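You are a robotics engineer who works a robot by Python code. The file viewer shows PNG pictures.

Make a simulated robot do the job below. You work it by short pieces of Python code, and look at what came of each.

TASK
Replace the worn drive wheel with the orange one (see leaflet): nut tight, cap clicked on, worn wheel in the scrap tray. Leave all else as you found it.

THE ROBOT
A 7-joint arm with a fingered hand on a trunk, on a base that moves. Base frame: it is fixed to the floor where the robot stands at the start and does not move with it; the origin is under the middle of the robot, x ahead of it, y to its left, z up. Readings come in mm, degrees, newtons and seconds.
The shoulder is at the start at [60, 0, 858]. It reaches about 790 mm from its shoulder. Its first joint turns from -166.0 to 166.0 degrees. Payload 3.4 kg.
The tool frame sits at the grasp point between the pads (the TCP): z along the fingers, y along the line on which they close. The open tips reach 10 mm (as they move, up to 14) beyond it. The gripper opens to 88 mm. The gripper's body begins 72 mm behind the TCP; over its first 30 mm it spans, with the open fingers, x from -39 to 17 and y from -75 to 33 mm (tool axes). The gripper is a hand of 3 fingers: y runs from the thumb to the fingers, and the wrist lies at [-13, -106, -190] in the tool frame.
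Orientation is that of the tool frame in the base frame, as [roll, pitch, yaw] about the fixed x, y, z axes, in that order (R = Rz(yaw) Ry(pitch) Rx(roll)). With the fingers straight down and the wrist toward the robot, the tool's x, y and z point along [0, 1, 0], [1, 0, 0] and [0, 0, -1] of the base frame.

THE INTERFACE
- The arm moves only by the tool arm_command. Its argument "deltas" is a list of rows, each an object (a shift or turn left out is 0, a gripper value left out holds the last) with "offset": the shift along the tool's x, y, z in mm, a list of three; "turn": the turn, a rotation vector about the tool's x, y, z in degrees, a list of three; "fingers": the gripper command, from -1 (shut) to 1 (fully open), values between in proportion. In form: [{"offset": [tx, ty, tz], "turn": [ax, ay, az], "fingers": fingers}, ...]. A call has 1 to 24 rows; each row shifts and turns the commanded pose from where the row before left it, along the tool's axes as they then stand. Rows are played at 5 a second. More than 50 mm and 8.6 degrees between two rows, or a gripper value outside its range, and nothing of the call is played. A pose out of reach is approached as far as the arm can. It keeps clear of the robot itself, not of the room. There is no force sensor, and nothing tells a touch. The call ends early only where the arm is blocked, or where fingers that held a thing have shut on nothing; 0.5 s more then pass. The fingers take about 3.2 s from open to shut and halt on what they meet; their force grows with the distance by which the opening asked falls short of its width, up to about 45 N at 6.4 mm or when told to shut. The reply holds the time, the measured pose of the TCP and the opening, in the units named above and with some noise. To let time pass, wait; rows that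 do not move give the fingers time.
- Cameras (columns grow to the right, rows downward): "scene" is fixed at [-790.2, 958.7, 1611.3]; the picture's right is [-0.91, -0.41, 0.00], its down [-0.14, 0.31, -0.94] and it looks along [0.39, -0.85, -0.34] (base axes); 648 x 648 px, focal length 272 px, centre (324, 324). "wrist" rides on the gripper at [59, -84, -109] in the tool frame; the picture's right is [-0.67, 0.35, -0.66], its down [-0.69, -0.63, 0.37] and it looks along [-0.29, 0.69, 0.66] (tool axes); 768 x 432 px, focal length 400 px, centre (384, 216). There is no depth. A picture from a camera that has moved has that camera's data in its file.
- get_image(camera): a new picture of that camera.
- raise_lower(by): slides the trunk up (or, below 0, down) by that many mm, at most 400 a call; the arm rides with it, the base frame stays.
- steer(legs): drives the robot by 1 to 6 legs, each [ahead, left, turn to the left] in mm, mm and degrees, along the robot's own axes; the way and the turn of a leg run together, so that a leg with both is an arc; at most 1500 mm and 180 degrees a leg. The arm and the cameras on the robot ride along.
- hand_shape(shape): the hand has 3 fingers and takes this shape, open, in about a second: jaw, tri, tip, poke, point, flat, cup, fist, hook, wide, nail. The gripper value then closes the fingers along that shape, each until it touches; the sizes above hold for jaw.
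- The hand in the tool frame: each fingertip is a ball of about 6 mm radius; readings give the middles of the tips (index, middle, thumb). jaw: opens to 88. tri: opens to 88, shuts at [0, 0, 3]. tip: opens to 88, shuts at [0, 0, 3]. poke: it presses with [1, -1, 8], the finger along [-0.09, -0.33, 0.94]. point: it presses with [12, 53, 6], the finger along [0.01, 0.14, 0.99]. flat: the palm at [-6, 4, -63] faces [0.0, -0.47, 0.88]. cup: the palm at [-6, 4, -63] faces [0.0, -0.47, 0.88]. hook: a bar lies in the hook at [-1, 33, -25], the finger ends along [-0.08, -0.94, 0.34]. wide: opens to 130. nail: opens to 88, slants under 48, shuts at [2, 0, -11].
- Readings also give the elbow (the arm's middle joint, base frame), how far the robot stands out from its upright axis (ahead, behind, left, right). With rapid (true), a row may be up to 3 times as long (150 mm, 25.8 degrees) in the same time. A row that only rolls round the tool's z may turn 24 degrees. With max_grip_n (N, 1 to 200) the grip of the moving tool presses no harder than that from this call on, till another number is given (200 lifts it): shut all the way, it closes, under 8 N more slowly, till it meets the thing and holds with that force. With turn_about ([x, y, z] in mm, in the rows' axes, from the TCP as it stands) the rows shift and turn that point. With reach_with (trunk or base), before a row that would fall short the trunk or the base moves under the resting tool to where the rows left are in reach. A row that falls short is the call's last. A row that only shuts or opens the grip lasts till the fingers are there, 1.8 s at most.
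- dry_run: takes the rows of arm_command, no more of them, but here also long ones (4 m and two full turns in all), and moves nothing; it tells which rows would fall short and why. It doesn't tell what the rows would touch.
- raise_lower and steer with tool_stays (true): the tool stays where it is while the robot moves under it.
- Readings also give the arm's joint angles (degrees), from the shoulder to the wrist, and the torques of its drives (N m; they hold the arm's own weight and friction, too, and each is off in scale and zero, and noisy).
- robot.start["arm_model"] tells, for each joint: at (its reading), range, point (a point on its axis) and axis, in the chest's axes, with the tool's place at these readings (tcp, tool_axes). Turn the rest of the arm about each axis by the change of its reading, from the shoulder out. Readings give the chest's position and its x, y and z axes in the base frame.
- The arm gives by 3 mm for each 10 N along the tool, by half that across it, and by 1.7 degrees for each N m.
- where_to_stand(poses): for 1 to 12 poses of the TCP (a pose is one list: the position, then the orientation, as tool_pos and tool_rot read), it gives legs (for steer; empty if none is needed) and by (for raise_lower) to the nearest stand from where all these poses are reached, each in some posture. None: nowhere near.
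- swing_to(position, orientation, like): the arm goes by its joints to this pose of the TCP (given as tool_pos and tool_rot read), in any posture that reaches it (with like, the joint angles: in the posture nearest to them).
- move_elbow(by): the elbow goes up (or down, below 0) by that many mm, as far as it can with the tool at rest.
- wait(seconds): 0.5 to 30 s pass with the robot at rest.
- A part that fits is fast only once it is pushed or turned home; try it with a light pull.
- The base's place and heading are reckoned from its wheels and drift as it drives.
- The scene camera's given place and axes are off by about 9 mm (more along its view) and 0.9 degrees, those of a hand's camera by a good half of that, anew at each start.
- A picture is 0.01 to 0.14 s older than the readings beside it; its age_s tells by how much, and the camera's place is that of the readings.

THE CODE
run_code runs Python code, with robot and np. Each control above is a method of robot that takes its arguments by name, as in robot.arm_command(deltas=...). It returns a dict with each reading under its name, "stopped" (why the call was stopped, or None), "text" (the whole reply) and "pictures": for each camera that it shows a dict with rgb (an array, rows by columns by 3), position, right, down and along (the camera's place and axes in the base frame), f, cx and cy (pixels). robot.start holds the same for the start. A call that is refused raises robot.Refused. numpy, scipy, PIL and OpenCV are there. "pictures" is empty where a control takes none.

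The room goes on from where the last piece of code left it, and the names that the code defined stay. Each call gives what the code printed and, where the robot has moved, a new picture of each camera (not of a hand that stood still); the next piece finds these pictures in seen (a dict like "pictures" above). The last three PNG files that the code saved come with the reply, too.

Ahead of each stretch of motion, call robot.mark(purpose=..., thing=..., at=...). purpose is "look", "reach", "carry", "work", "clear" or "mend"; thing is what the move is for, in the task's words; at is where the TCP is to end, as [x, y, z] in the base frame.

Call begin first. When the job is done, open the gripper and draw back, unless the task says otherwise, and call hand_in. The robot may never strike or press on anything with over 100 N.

Request:
begin()

```text
The code runs in /workdir/runs/start0.
time: 0.0
tool_pos: [340.7, -237.6, 1138.6]
tool_rot: [-180.0, 0.0, 90.0]
opening: 87.6
shape: jaw
fingertips: [[4.6, 48.6, 2.6], [-8.8, 49.9, 2.6], [-0.9, -51.0, 1.9]]
joint angles: [41.9, 12.4, -20.2, 38.6, 37.5, 105.3, -42.7]
joint torques: [0.35, -7.56, 0.03, -3.99, 0.29, -0.29, 0.1]
elbow: [117.8, -68.1, 1103.6]
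trunk travel left (down, up): [-331.0, 259.0]
robot x, y, heading: [2.0, 5.4, 0.1]
stands out: [404.0, 245.0, 241.0, 300.0]
chest position: [-1.2, 0.1, 856.9]
chest axes: [[1.0, 0.0, 0.0006], [0.0, 1.0, -0.0001], [-0.0006, 0.0001, 1.0]]
at 0 s; pictures: scene, wrist
```

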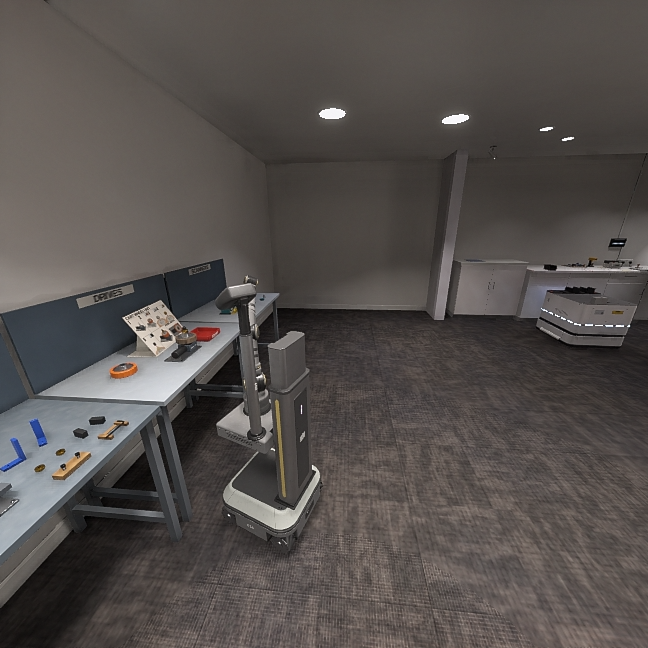

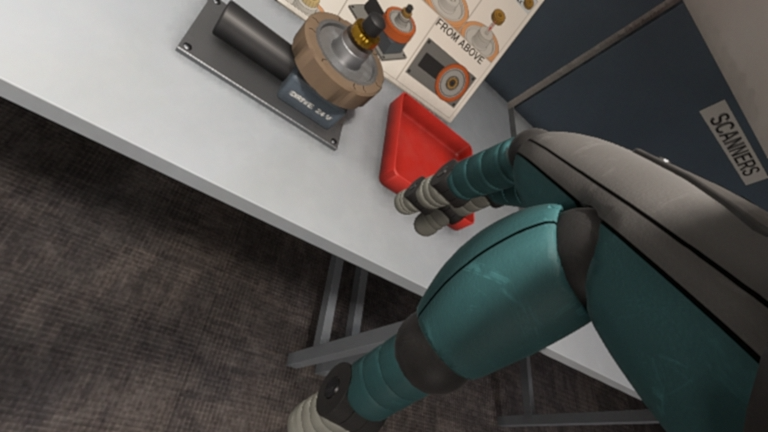

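```python
import numpy as np, cv2
from PIL import Image
s=robot.start
print(s.keys())
for k,v in s.items():
    if k not in('pictures',): print(k, v)
for c,p in s['pictures'].items():
    print(c,{k:v for k,v in p.items() if k!='rgb'})
sc=s['pictures']['scene']['rgb']
Image.fromarray(sc[270:420,80:280]).resize((1200,900),Image.LANCZOS).save('a.png')
w=s['pictures']['wrist']['rgb']
Image.fromarray(w[0:240,160:560]).resize((1400,840),Image.LANCZOS).save('b.png')
```

```text
dict_keys(['stopped', 'text', 'time', 'tool_pos', 'tool_rot', 'opening', 'shape', 'fingertips', 'joint angles', 'joint torques', 'elbow', 'trunk travel left (down, up)', 'robot x, y, heading', 'stands out', 'chest position', 'chest axes', 'pictures', 'arm_model'])
stopped None
text time: 0.0
tool_pos: [340.7, -237.6, 1138.6]
tool_rot: [-180.0, 0.0, 90.0]
opening: 87.6
shape: jaw
fingertips: [[4.6, 48.6, 2.6], [-8.8, 49.9, 2.6], [-0.9, -51.0, 1.9]]
joint angles: [41.9, 12.4, -20.2, 38.6, 37.5, 105.3, -42.7]
joint torques: [0.35, -7.56, 0.03, -3.99, 0.29, -0.29, 0.1]
elbow: [117.8, -68.1, 1103.6]
trunk travel left (down, up): [-331.0, 259.0]
robot x, y, heading: [2.0, 5.4, 0.1]
stands out: [404.0, 245.0, 241.0, 300.0]
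chest position: [-1.2, 0.1, 856.9]
chest axes: [[1.0, 0.0, 0.0006], [0.0, 1.0, -0.0001], [-0.0006, 0.0001, 1.0]]
time 0.0
tool_pos [340.7, -237.6, 1138.6]
tool_rot [-180.0, 0.0, 90.0]
opening 87.6
shape jaw
fingertips [[4.6, 48.6, 2.6], [-8.8, 49.9, 2.6], [-0.9, -51.0, 1.9]]
joint angles [41.9, 12.4, -20.2, 38.6, 37.5, 105.3, -42.7]
joint torques [0.35, -7.56, 0.03, -3.99, 0.29, -0.29, 0.1]
elbow [117.8, -68.1, 1103.6]
trunk travel left (down, up) [-331.0, 259.0]
robot x, y, heading [2.0, 5.4, 0.1]
stands out [404.0, 245.0, 241.0, 300.0]
chest position [-1.2, 0.1, 856.9]
chest axes [[1.0, 0.0, 0.0006], [0.0, 1.0, -0.0001], [-0.0006, 0.0001, 1.0]]
arm_model {'at': [41.92, 12.4, -20.17, 38.61, 37.51, 105.34, -42.73], 'range': [[-164.0, 164.0], [-84.0, 118.0], [-147.0, 147.0], [2.0, 147.0], [-164.0, 164.0], [-115.0, 115.0], [-172.0, 172.0]], 'point': [[60.4, -0.1, -153.2], [60.5, -0.1, 0.3], [73.0, -11.3, 76.6], [117.7, -67.3, 247.7], [149.5, -112.1, 337.3], [235.5, -250.4, 471.9], [277.6, -250.4, 415.9]], 'axis': [[-0.0006, 0.0001, -1.0], [0.6681, 0.7441, -0.0003], [0.1603, -0.1436, 0.9766], [0.8777, 0.4734, -0.0745], [0.407, -0.6545, 0.6372], [0.5422, 0.7345, 0.4081], [0.6012, 0.0001, -0.7991]], 'slides': [False, False, False, False, False, False, False], 'tcp': [341.2, -237.7, 282.0], 'tool_axes': [[0.0, 1.0, 0.0001], [1.0, 0.0, -0.0008], [-0.0008, 0.0001, -1.0]]}
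scene {'position': array([-790.2,  958.7, 1611.3]), 'right': array([-0.9098, -0.415 ,  0.    ]), 'down': array([-0.142 ,  0.3114, -0.9396]), 'along': array([ 0.3899, -0.8549, -0.3423]), 'f': 271.9, 'cx': 324.0, 'cy': 324.0, 'age_s': 0.082}
wrist {'position': array([ 255.9, -178.5, 1249.2]), 'right': array([ 0.348 , -0.6706,  0.6551]), 'down': array([-0.6304, -0.6847, -0.3658]), 'along': array([ 0.6939, -0.2856, -0.661 ]), 'f': 399.8, 'cx': 384.0, 'cy': 216.0, 'age_s': 0.102}
at 0 s; pictures: a.png, b.png
```

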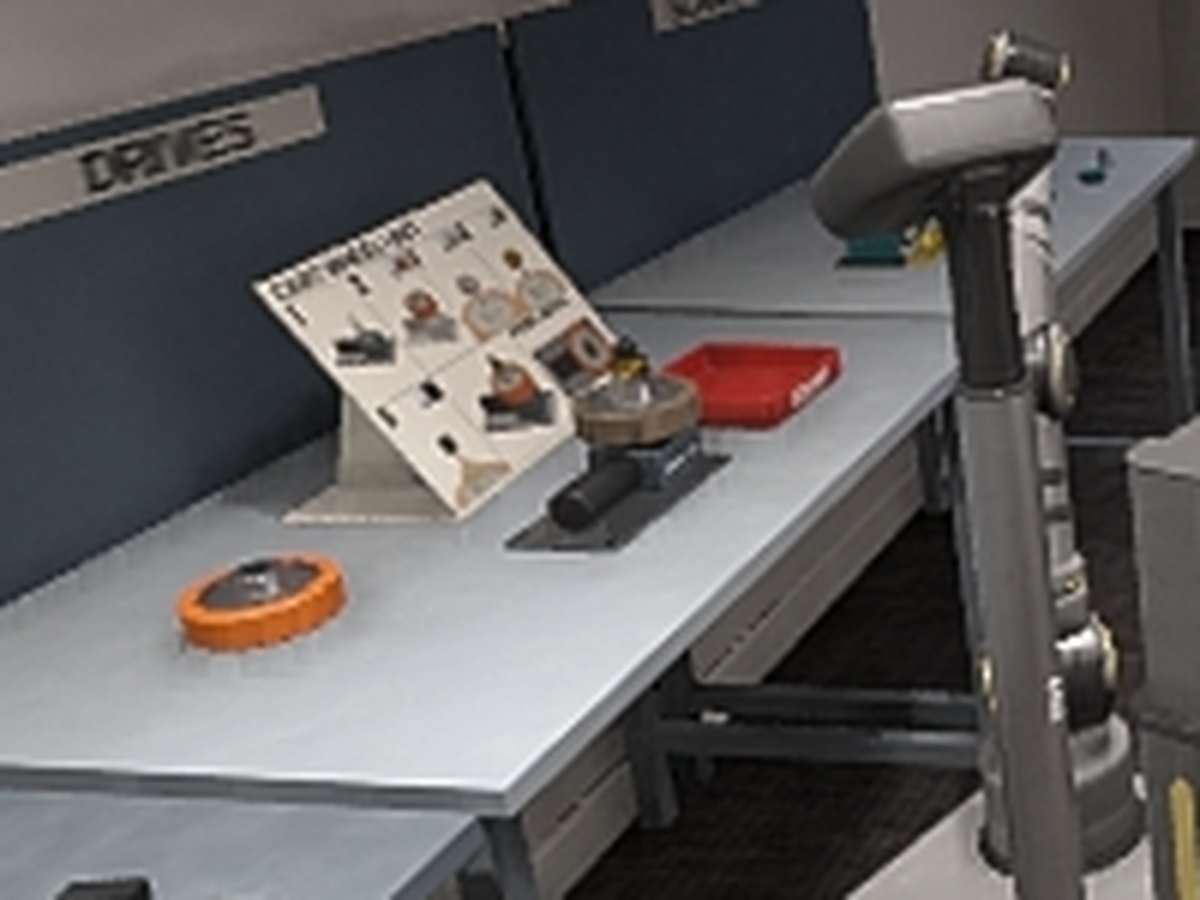

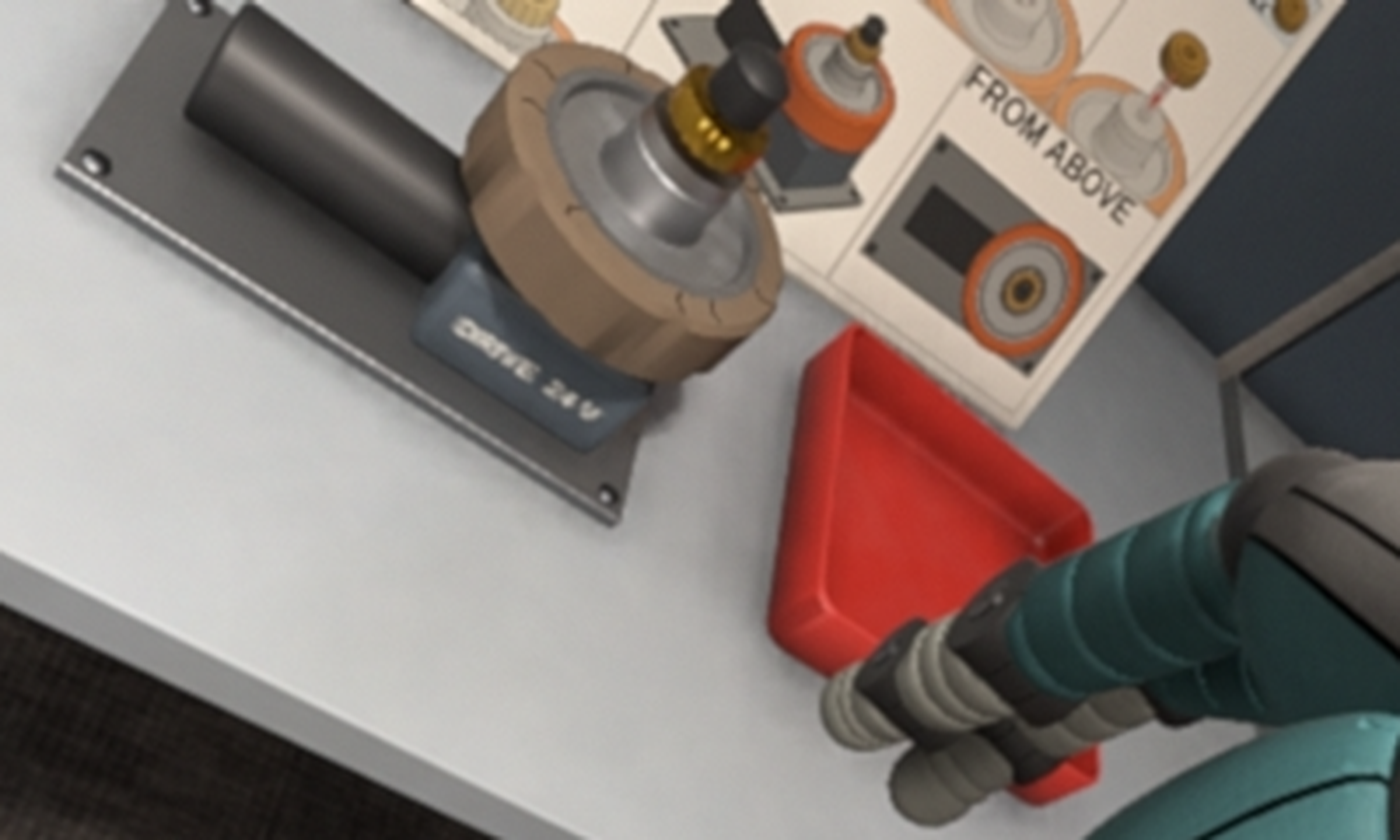

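```python
from scipy.spatial.transform import Rotation as Rot
def ray(p,u,v):
    d=p['along']+p['right']*(u-p['cx'])/p['f']+p['down']*(v-p['cy'])/p['f']
    return np.array(p['position'],float),d/np.linalg.norm(d)
def tri(obs):
    A=np.zeros((3,3));b=np.zeros(3);rs=[ray(*o) for o in obs]
    for o,d in rs:
        M=np.eye(3)-np.outer(d,d);A+=M;b+=M@o
    x=np.linalg.solve(A,b)
    return x.round(1),[round(float(np.linalg.norm(np.cross(x-o,d))),1) for o,d in rs]
def onz(p,u,v,z):
    o,d=ray(p,u,v);return (o+d*(z-o[2])/d[2]).round(1)
def proj(p,X):
    d=np.asarray(X,float)-p['position'];z=d@p['along']
    return np.stack([p['cx']+p['f']*(d@p['right'])/z,p['cy']+p['f']*(d@p['down'])/z],-1)
S0=s['pictures']['scene'];W0=s['pictures']['wrist']
def sc_(u,v):return (S0,80+u/6,270+v/6)
def wr_(u,v):return (W0,160+u/3.5,v/3.5)
print('cap',tri([sc_(625,343),wr_(757,68)]))
print('plate NL',tri([sc_(615,549),wr_(57,175)]))
print('plate NR',tri([sc_(730,459),wr_(617,524)]))
print('tray NL top',tri([sc_(780,398),wr_(830,605)]))
print('tray FR top',tri([sc_(705,343),wr_(1090,515)]))
print('tray NR top',tri([sc_(838,348),wr_(1098,775)]))
for z in (740,760,780,800):
    print(z,'orange',onz(*sc_(262,590),z+25),'table corner',onz(*sc_(505,795),z),'edge',onz(W0,0,82,z),onz(W0,420,287,z),'leaf',onz(*sc_(458,518),z),onz(*wr_(1015,428),z))
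```

```text
cap (array([ 706.9, -150.5, 1009.5]), [14.8, 14.8])
plate NL (array([610.4, -20.3, 842. ]), [13.3, 13.3])
plate NR (array([ 695.1, -238.8,  835.4]), [16.0, 16.0])
tray NL top (array([ 700.2, -323.1,  881.2]), [19.6, 19.6])
tray FR top (array([ 927.2, -424.4,  882.4]), [17.4, 17.4])
tray NR top (array([ 787.9, -502.9,  866.9]), [18.7, 18.7])
740 orange [981.1 107.5 765. ] table corner [464.7 218.8 740. ] edge [504.9  77.9 740. ] [ 724.1 -535.5  740. ] leaf [1002.2 -119.7  740. ] [1236.  -435.6  740. ]
760 orange [939.2 127.6 785. ] table corner [435.9 235.8 760. ] edge [495.1  67.9 760. ] [ 705.7 -521.5  760. ] leaf [961.1 -95.  760. ] [1197.5 -425.5  760. ]
780 orange [897.4 147.8 805. ] table corner [407.1 252.8 780. ] edge [485.3  57.8 780. ] [ 687.3 -507.4  780. ] leaf [920.  -70.2 780. ] [1159.  -415.4  780. ]
800 orange [855.5 167.9 825. ] table corner [378.3 269.7 800. ] edge [475.6  47.7 800. ] [ 668.9 -493.4  800. ] leaf [878.8 -45.5 800. ] [1120.5 -405.3  800. ]
at 0 s; pictures: none, as the robot has not moved
```

```python
ims=[robot.get_image(camera='scene') for i in range(6)]
print(ims[0].keys())
def avg(cam,n=6):
    ps=[]
    for i in range(n):
        r=robot.get_image(camera=cam)
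        ps.append(r['pictures'][cam])
    p=dict(ps[0]);p['rgb']=np.mean([q['rgb'].astype(float) for q in ps],0).round().astype(np.uint8)
    for k in('position','right','down','along'):p[k]=np.mean([q[k] for q in ps],0)
    return p
S0a=avg('scene');W0a=avg('wrist')
print({k:v for k,v in W0a.items() if k!='rgb'})
Image.fromarray(S0a['rgb'][260:560,40:340]).resize((1200,1200),Image.LANCZOS).save('a.png')
Image.fromarray(W0a['rgb']).resize((1536,864),Image.LANCZOS).save('b.png')
print(ims[0]['text'])
```

```text
dict_keys(['stopped', 'text', 'taken', 'pictures'])
{'position': array([ 255.9, -178.5, 1249.2]), 'right': array([ 0.348 , -0.6706,  0.6551]), 'down': array([-0.6304, -0.6847, -0.3658]), 'along': array([ 0.6939, -0.2856, -0.661 ]), 'f': 399.8, 'cx': 384.0, 'cy': 216.0, 'age_s': 0.102}
taken
at 0 s; pictures: a.png, b.png
```

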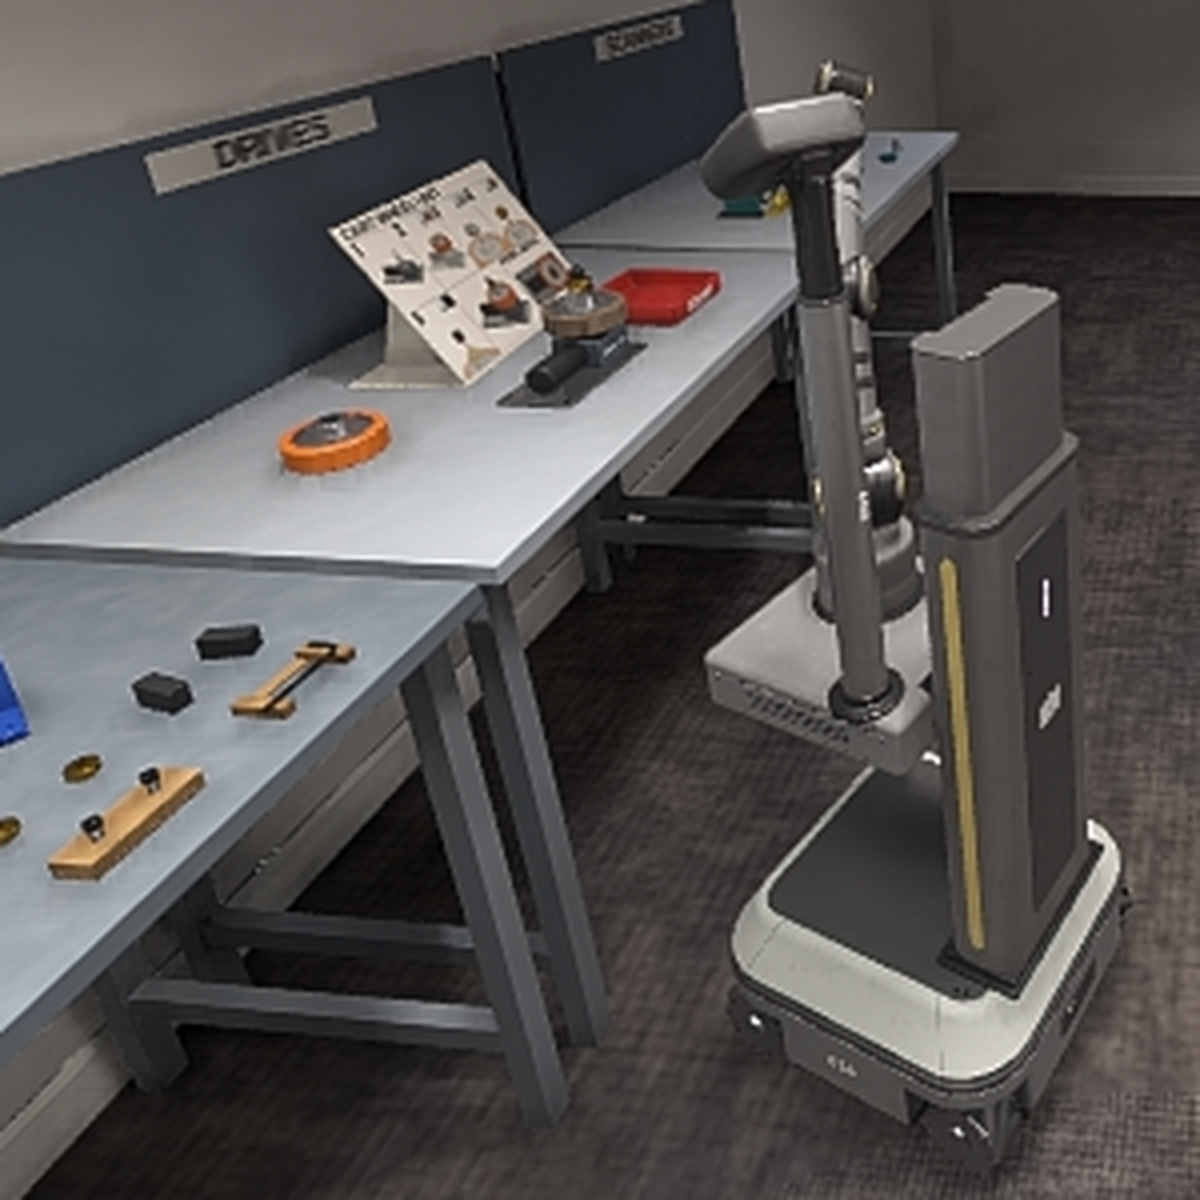

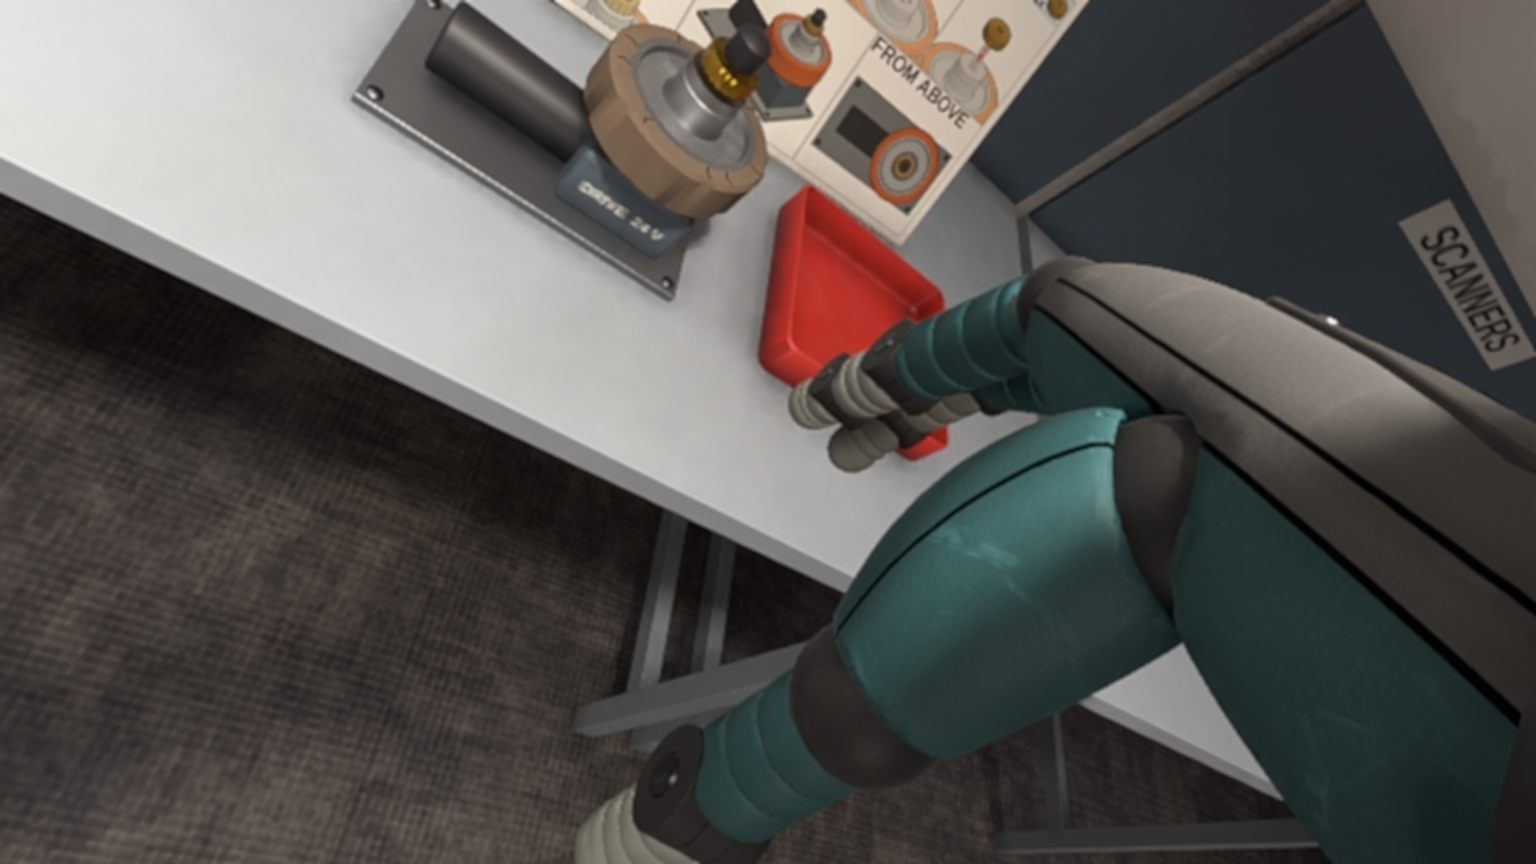

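```python
def s4(u,v):return (S0,40+u/4,260+v/4)
foot=onz(*s4(598,1045),0);print('foot',foot)
for z in (800,820,840,860,880):print(z,onz(*s4(497,572),z))
print('base corners',[onz(*s4(*q),200) for q in [(730,950),(990,1090),(1120,870)]])
for z in (620,660,700):print('platform',z,[onz(*s4(*q),z) for q in [(705,655),(895,738),(815,568)]])
AM=s['arm_model'];Q0=np.array(AM['at']);PT=np.array(AM['point']);AX=np.array(AM['axis']);AX/=np.linalg.norm(AX,axis=1)[:,None];RG=np.array(AM['range'])
T0=np.array(AM['tcp']);R0=np.array(AM['tool_axes']).T
def fk(q,full=False):
    R=np.eye(3);t=np.zeros(3);ps=[];ax=[]
    for i in range(7):
        ps.append(R@PT[i]+t);ax.append(R@AX[i])
        Ri=Rot.from_rotvec(AX[i]*np.radians(q[i]-Q0[i])).as_matrix()
        t=t+R@(PT[i]-Ri@PT[i]);R=R@Ri
    if full:return R@T0+t,R@R0,np.array(ps),np.array(ax)
    return R@T0+t,R@R0
print(fk(np.zeros(7),True))
def Rd(yaw):# tool down, tool y pointing at azimuth yaw
    return Rot.from_euler('xyz',[180,0,90+yaw],degrees=True).as_matrix()
def ik(p,R,q,it=40):
    q=np.array(q,float)
    for _ in range(it):
        t,Rr,ps,ax=fk(q,True)
        e=np.r_[(p-t)/200,Rot.from_matrix(R@Rr.T).as_rotvec()]
        if np.linalg.norm(e)<1e-3:return q,True
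        J=np.vstack([np.cross(ax,t-ps).T/200,ax.T])
        m=np.minimum(q-RG[:,0],RG[:,1]-q);w=np.clip(m/25,0.03,1)
        dq=w*((J*w).T@np.linalg.solve((J*w)@(J*w).T+1e-4*np.eye(6),e))
        dq=np.degrees(dq);dq*=min(1,10/np.abs(dq).max())
        q=np.clip(q+dq,RG[:,0],RG[:,1])
    return q,False
def track(q,p0,y0,p1,y1,n=12):
    for a in np.linspace(0,1,n+1)[1:]:
        q,ok=ik(np.array(p0)*(1-a)+np.array(p1)*a,Rd(y0*(1-a)+y1*a),q)
    return q,ok
for x in (430,480,530):
  for z in (140,40,-60,-110):
    p=np.array([x,-100.,z]);q,ok=track(Q0,T0,0,p,0)
    out=[]
    for sg in(1,-1):
        qq=q.copy();y=0
        while abs(y)<200:
            q2,ok2=ik(p,Rd(y+sg*10),qq)
            if not ok2:break
            qq=q2;y+=sg*10
        out.append((y,qq.round().tolist()))
    print(x,z,ok,q.round(),out)
```

```text
foot [369.5 291.9  -0. ]
800 [374.3 272.3 800. ]
820 [345.6 289.2 820. ]
840 [316.9 306.1 840. ]
860 [288.2 323.  860. ]
880 [259.5 340.  880. ]
base corners [array([167.2, 207.6, 200. ]), array([-254.9,  214.5,  200. ]), array([-267.7, -129.6,  200. ])]
platform 620 [array([217.5, 127.3, 620. ]), array([-99.6, 142.2, 620. ]), array([210.6, -83.2, 620. ])]
platform 660 [array([176.8, 160.8, 660. ]), array([-127.5,  175.1,  660. ]), array([170.2, -41.2, 660. ])]
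platform 700 [array([136.1, 194.4, 700. ]), array([-155.3,  208.1,  700. ]), array([129.8,   0.9, 700. ])]
(array([ 90.60321033,  12.3868795 , 786.64121521]), array([[ 1.34616975e-05, -7.98330160e-01,  6.02220557e-01],
       [ 9.99999961e-01, -1.68247501e-04, -2.45283715e-04],
       [ 2.97091123e-04,  6.02220530e-01,  7.98330126e-01]]), array([[ 6.04000000e+01, -1.00000000e-01, -1.53200000e+02],
       [ 6.04877230e+01, -9.86504685e-02,  3.00007501e-01],
       [ 6.05022843e+01, -1.14089381e-01,  7.84241366e+01],
       [ 9.49130275e+01, -1.65393836e-01,  2.60701941e+02],
       [ 6.06813236e+01, -1.48688085e-01,  3.60073115e+02],
       [ 6.08077310e+01, -2.14605975e-01,  5.71354988e+02],
       [ 6.08549191e+01, -2.56185118e-01,  6.41415005e+02]]), array([[-5.99999889e-04,  9.99999815e-05, -9.99999815e-01],
       [-8.61748044e-06,  9.99999992e-01,  1.26454608e-04],
       [ 5.69576302e-04, -1.75757037e-04,  9.99999822e-01],
       [ 7.85832273e-05,  9.99999988e-01,  1.34083959e-04],
       [ 4.66740774e-04, -2.21918067e-04,  9.99999866e-01],
       [-2.30324687e-05,  9.99999978e-01,  2.08399245e-04],
       [ 4.78354859e-04, -2.77007551e-04,  9.99999847e-01]]))
430 140 True [ 20. -12.  -2.  95.  15.  62. -26.] [(90, [47.0, 27.0, 32.0, 51.0, 23.0, 114.0, -98.0]), (-120, [-12.0, 19.0, -18.0, 61.0, -31.0, 115.0, 105.0])]
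430 40 True [ 22. -13.  -1. 115.  19.  45. -33.] [(120, [38.0, 32.0, 25.0, 63.0, 14.0, 114.0, -131.0]), (-150, [-4.0, 26.0, -13.0, 69.0, -18.0, 114.0, 138.0])]
430 -60 True [ 19.  -7.  -4. 128.  30.  27. -46.] [(180, [42.0, 45.0, 52.0, 73.0, -29.0, 114.0, -171.0]), (-200, [-10.0, 42.0, -40.0, 71.0, 21.0, 112.0, 171.0])]
430 -110 True [ 17.  -1.  -6. 132.  46.  19. -63.] [(190, [47.0, 55.0, 64.0, 80.0, -44.0, 112.0, -171.0]), (-200, [-9.0, 45.0, -38.0, 75.0, 22.0, 105.0, 170.0])]
480 140 True [ 16.  -1.  -4.  85.  13.  62. -22.] [(80, [33.0, 37.0, 18.0, 32.0, 29.0, 114.0, -87.0]), (-110, [-2.0, 28.0, -2.0, 46.0, -37.0, 114.0, 96.0])]
480 40 True [ 18.  -3.  -2. 105.  17.  44. -28.] [(110, [39.0, 46.0, 39.0, 43.0, 7.0, 115.0, -113.0]), (-140, [-14.0, 40.0, -34.0, 52.0, -10.0, 114.0, 121.0])]
480 -60 True [ 18.   3.  -2. 117.  27.  27. -41.] [(140, [24.0, 50.0, 15.0, 49.0, 6.0, 115.0, -150.0]), (-170, [1.0, 48.0, -14.0, 53.0, -4.0, 114.0, 156.0])]
480 -110 True [ 18.   9.  -2. 121.  40.  19. -54.] [(170, [27.0, 56.0, 33.0, 53.0, -21.0, 113.0, -170.0]), (-190, [-6.0, 58.0, -38.0, 53.0, 23.0, 114.0, 165.0])]
530 140 True [ 12.  10.  -6.  72.  13.  63. -20.] [(60, [26.0, 45.0, 5.0, 18.0, 35.0, 108.0, -69.0]), (-90, [-7.0, 34.0, -16.0, 37.0, -29.0, 104.0, 76.0])]
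530 40 True [ 14.   8.  -3.  93.  15.  45. -25.] [(90, [27.0, 53.0, 14.0, 25.0, 26.0, 112.0, -99.0]), (-120, [-7.0, 45.0, -17.0, 40.0, -23.0, 110.0, 107.0])]
530 -60 True [ 15.  13.  -2. 106.  23.  28. -35.] [(110, [26.0, 60.0, 17.0, 32.0, 16.0, 110.0, -121.0]), (-140, [-11.0, 58.0, -37.0, 42.0, 0.0, 109.0, 124.0])]
530 -110 True [ 16.  18.  -1. 109.  32.  20. -44.] [(120, [24.0, 67.0, 19.0, 29.0, 9.0, 111.0, -131.0]), (-150, [-14.0, 70.0, -59.0, 39.0, 25.0, 112.0, 127.0])]
at 0 s; pictures: none, as the robot has not moved
```

```python
robot.mark(purpose='reach',thing='cap',at=[341,-238,1338])
r=robot.raise_lower(by=200);print(r['text'])
W1=robot.get_image(camera='wrist')['pictures']['wrist']
Image.fromarray(W1['rgb']).resize((1536,864),Image.LANCZOS).save('b.png')
```

```text
time: 2.9
tool_pos: [339.3, -236.1, 1338.9]
tool_rot: [-180.0, -0.1, 90.0]
opening: 87.7
shape: jaw
fingertips: [[4.6, 48.6, 2.6], [-8.8, 49.9, 2.6], [-0.9, -51.0, 1.9]]
joint angles: [42.0, 12.1, -19.7, 39.3, 37.2, 105.0, -42.8]
joint torques: [0.79, -7.32, 0.31, -4.32, 0.31, -0.21, 0.12]
elbow: [114.4, -66.7, 1307.4]
trunk travel left (down, up): [-531.0, 59.0]
robot x, y, heading: [2.0, 5.4, 0.1]
stands out: [404.0, 245.0, 241.0, 300.0]
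chest position: [-0.8, -0.2, 1057.7]
chest axes: [[1.0, 0.0, 0.0006], [0.0, 1.0, -0.0002], [-0.0006, 0.0002, 1.0]]
at 3 s; pictures: scene, wrist, b.png
```

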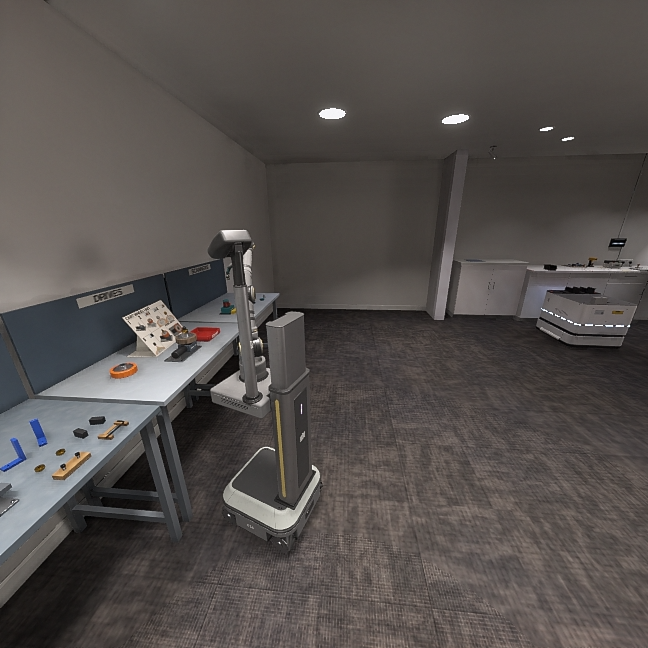

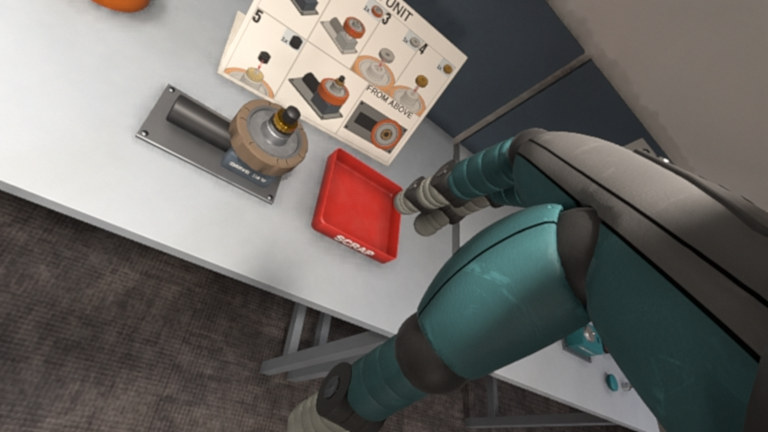

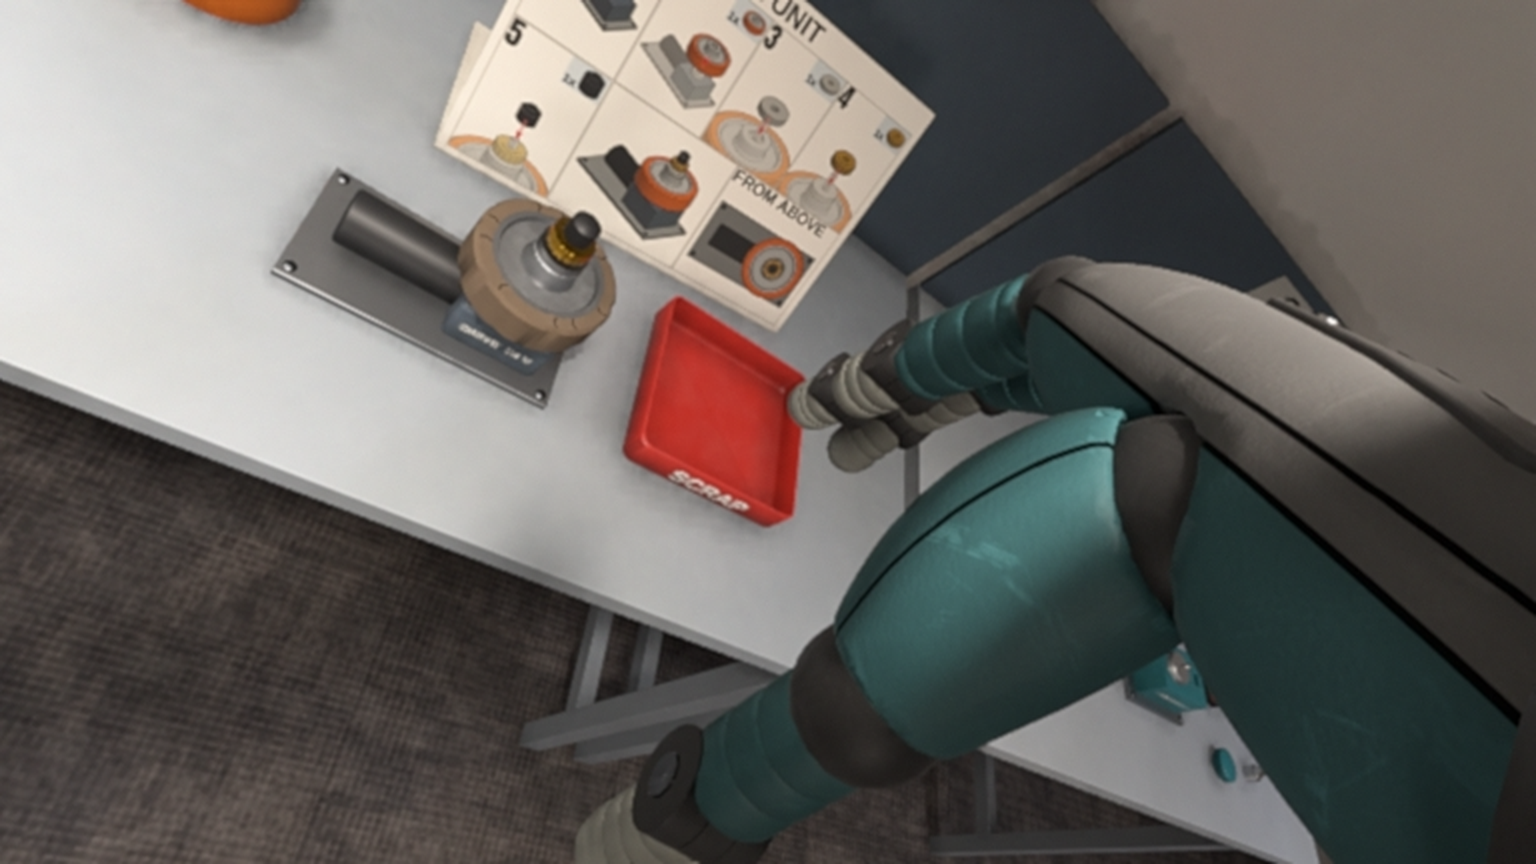

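```python
def t2(a,b):return tri([(W0,a[0]/2,a[1]/2),(W1,b[0]/2,b[1]/2)])
for n,a,b in [('screwNL',(374,93),(289,266)),('screwNR',(667,283),(539,395)),('screwFL',(434,3),(342,179)),('cap',(752,39),(586,225)),('trayFL',(810,186),(680,298)),('trayNL',(793,345),(642,440)),('leafBR',(901,244),(776,331)),('cornerNL',(352,98),(272,271)),('cornerNR',(672,299),(544,408))]:
    print(n,t2(a,b))
for z in (820,840,860):
    print(z,onz(W0,0,79,z),onz(W0,420,284,z),'|',onz(W1,0,180,z),onz(W1,395,334,z),'orange near',onz(W1,125,12,z+10))
def crop(p,u,v,h,name,sz=1000):
    u=int(round(u));v=int(round(v))
    im=Image.fromarray(p['rgb']).crop((u-h,v-h,u+h,v+h)).resize((sz,sz),Image.BICUBIC);im.save(name);print(name,'origin',u-h,v-h,'scale',sz/2/h)
crop(W1,340,70,130,'a.png',1300)
```

```text
screwNL (array([625.1, -22.3, 862. ]), [0.4, 0.4])
screwNR (array([ 695.4, -220.8,  862.2]), [0.3, 0.3])
screwFL (array([718. ,  10.5, 864.3]), [0.4, 0.4])
cap (array([ 725.8, -149.4, 1016.2]), [1.2, 1.2])
trayFL (array([ 889.3, -256.6,  889.8]), [1.1, 1.1])
trayNL (array([ 710.8, -313.3,  896.3]), [1.6, 1.6])
leafBR (array([1009.6, -376.3,  858.9]), [0.0, 0.0])
cornerNL (array([616.3, -17. , 855.2]), [0.6, 0.6])
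cornerNR (array([ 691.8, -231.6,  858.3]), [0.6, 0.6])
820 [468.  40. 820.] [ 655.2 -477.3  820. ] | [463.4  32.  820. ] [ 690.  -601.2  820. ] orange near [798.7 165.6 830. ]
840 [458.1  29.9 840. ] [ 636.6 -463.4  840. ] | [456.8  25.3 840. ] [ 676.2 -587.8  840. ] orange near [781.2 154.5 850. ]
860 [448.2  19.7 860. ] [ 618.  -449.5  860. ] | [450.2  18.6 860. ] [ 662.4 -574.3  860. ] orange near [763.6 143.4 870. ]
a.png origin 210 -60 scale 5.0
at 3 s; pictures: a.png
```

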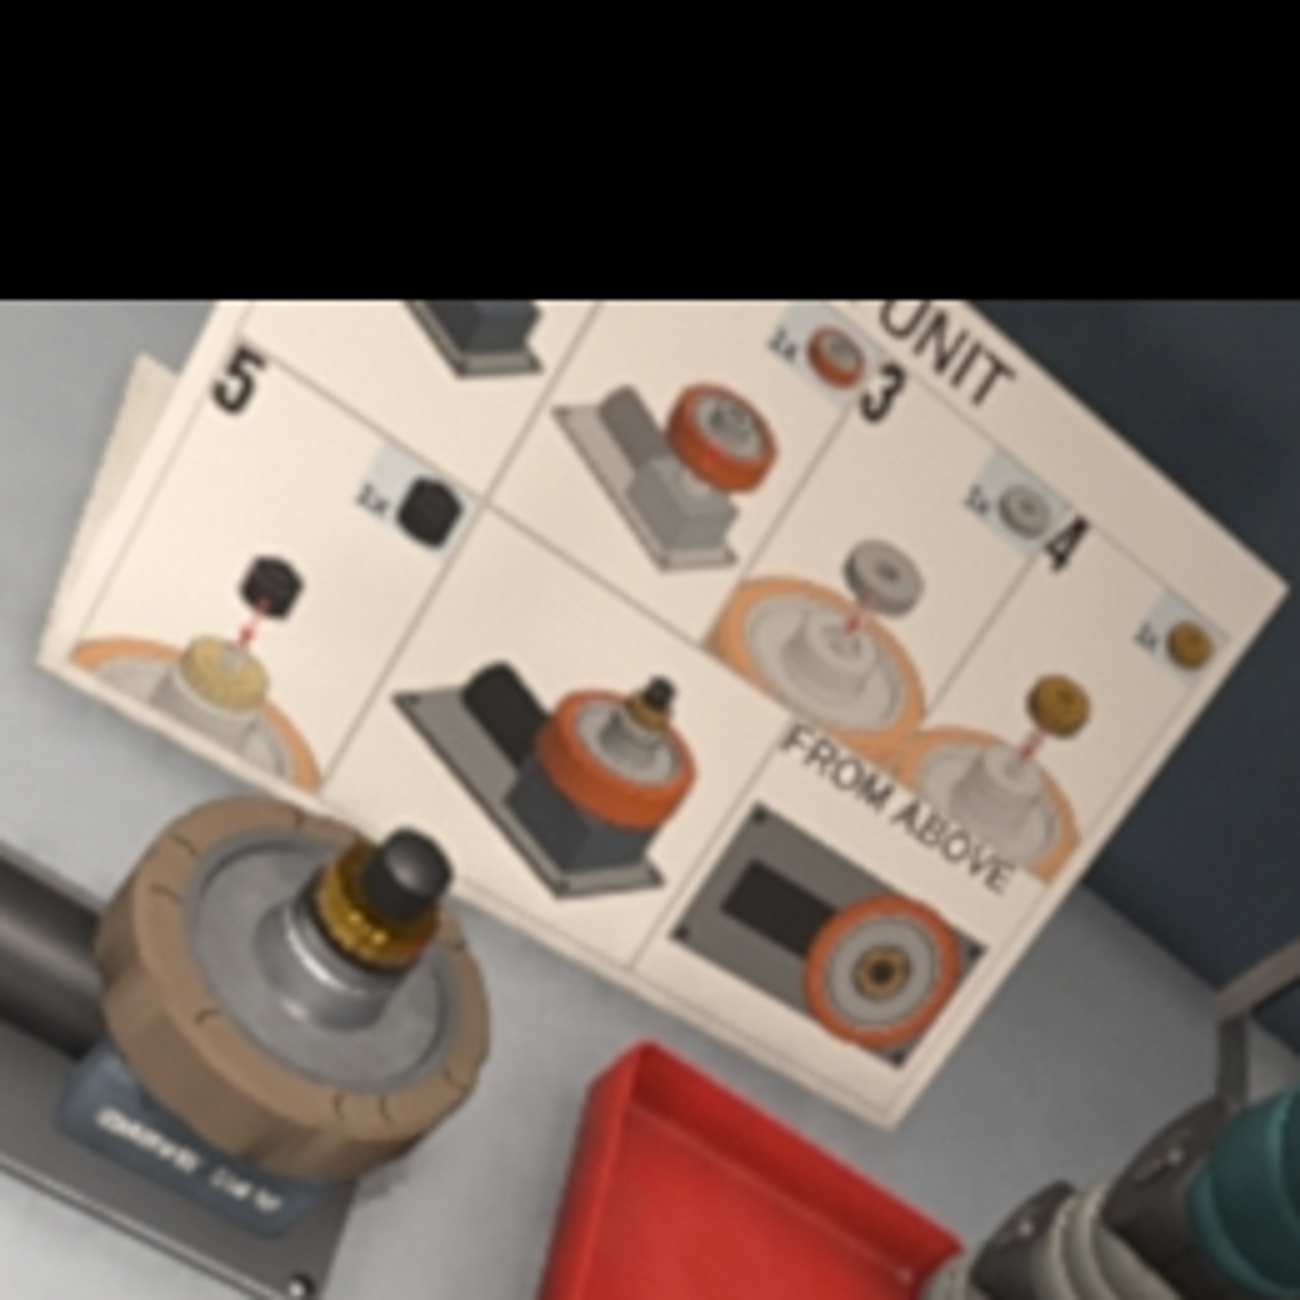

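```python
robot.mark(purpose='reach',thing='cap',at=[664,-365,1338])
r=robot.steer(legs=[[215,-303,19.6]]);print(r['text'])
W2=robot.get_image(camera='wrist')['pictures']['wrist']
```

```text
time: 5.5
tool_pos: [660.0, -376.5, 1339.2]
tool_rot: [-180.0, 0.0, 108.6]
opening: 87.7
shape: jaw
fingertips: [[4.6, 48.6, 2.6], [-8.8, 49.9, 2.6], [-0.9, -51.0, 1.9]]
joint angles: [42.2, 12.3, -19.7, 38.8, 37.3, 105.2, -42.7]
joint torques: [0.51, -7.47, 0.0, -3.97, 0.31, -0.3, 0.09]
elbow: [393.0, -287.1, 1306.0]
trunk travel left (down, up): [-531.0, 59.0]
robot x, y, heading: [263.1, -259.6, 18.3]
stands out: [404.0, 271.0, 275.0, 300.0]
chest position: [261.4, -259.5, 1057.2]
chest axes: [[0.9479, 0.3185, 0.0005], [-0.3185, 0.9479, 0.0], [-0.0005, -0.0002, 1.0]]
at 5 s; pictures: scene, wrist
```

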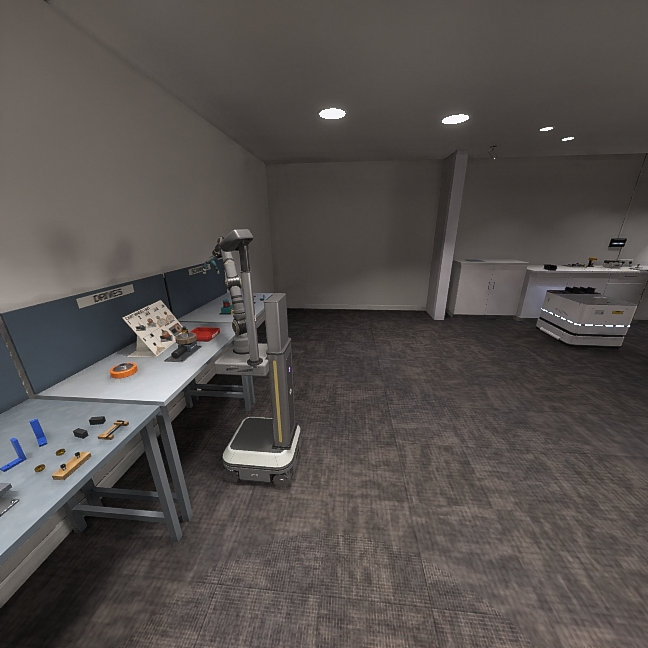

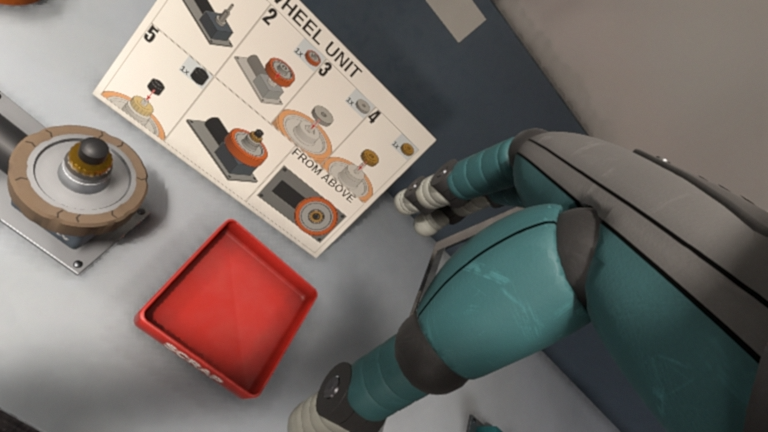

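```python
print({k:v for k,v in W2.items() if k!='rgb'})
BL=tri([(W1,218,72.5),(W2,93,94)]);BR=tri([(W1,388,165.5),(W2,317,258)]);TR=tri([(W1,468,58),(W2,437,139)])
print(BL,BR,TR)
BL,BR,TR=BL[0],BR[0],TR[0];TL=BL+TR-BR
src=proj(W2,np.array([TL,TR,BR,BL])).astype(np.float32)
H=cv2.getPerspectiveTransform(src,np.float32([[0,0],[1500,0],[1500,950],[0,950]]))
Image.fromarray(cv2.warpPerspective(W2['rgb'],H,(1500,950),flags=cv2.INTER_CUBIC)).save('a.png')
crop(W2,80,185,90,'b.png',1080)
print('cap',tri([(W0,376,19.5),(W1,293,112.5),(W2,94,148)]))
print('screwNR',tri([(W0,333.5,141.5),(W1,269.5,197.5),(W2,78,265)]))
print('tray',[onz(W2,*q,890) for q in [(231,219),(318,292),(255,398),(139,317)]])
```

```text
{'position': array([ 562.8, -348.8, 1449.3]), 'right': array([ 0.5441, -0.5236,  0.6556]), 'down': array([-0.3774, -0.8507, -0.3661]), 'along': array([ 0.7493, -0.0482, -0.6604]), 'f': 399.8, 'cx': 384.0, 'cy': 216.0, 'age_s': 0.105}
(array([840.1,   2.2, 843.2]), [0.9, 0.9]) (array([1029.1, -384. ,  841.9]), [2.7, 2.7]) (array([1172.1, -317.1, 1106.9]), [0.4, 0.4])
b.png origin -10 95 scale 6.0
cap (array([ 735.1, -150.2, 1009.1]), [3.5, 1.0, 3.0])
screwNR (array([ 705.5, -223.1,  850.8]), [2.5, 1.6, 2.6])
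tray [array([ 892.2, -259.6,  890. ]), array([ 955. , -431.2,  890. ]), array([ 779.2, -492.3,  890. ]), array([ 718.1, -320.8,  890. ])]
at 5 s; pictures: a.png, b.png
```

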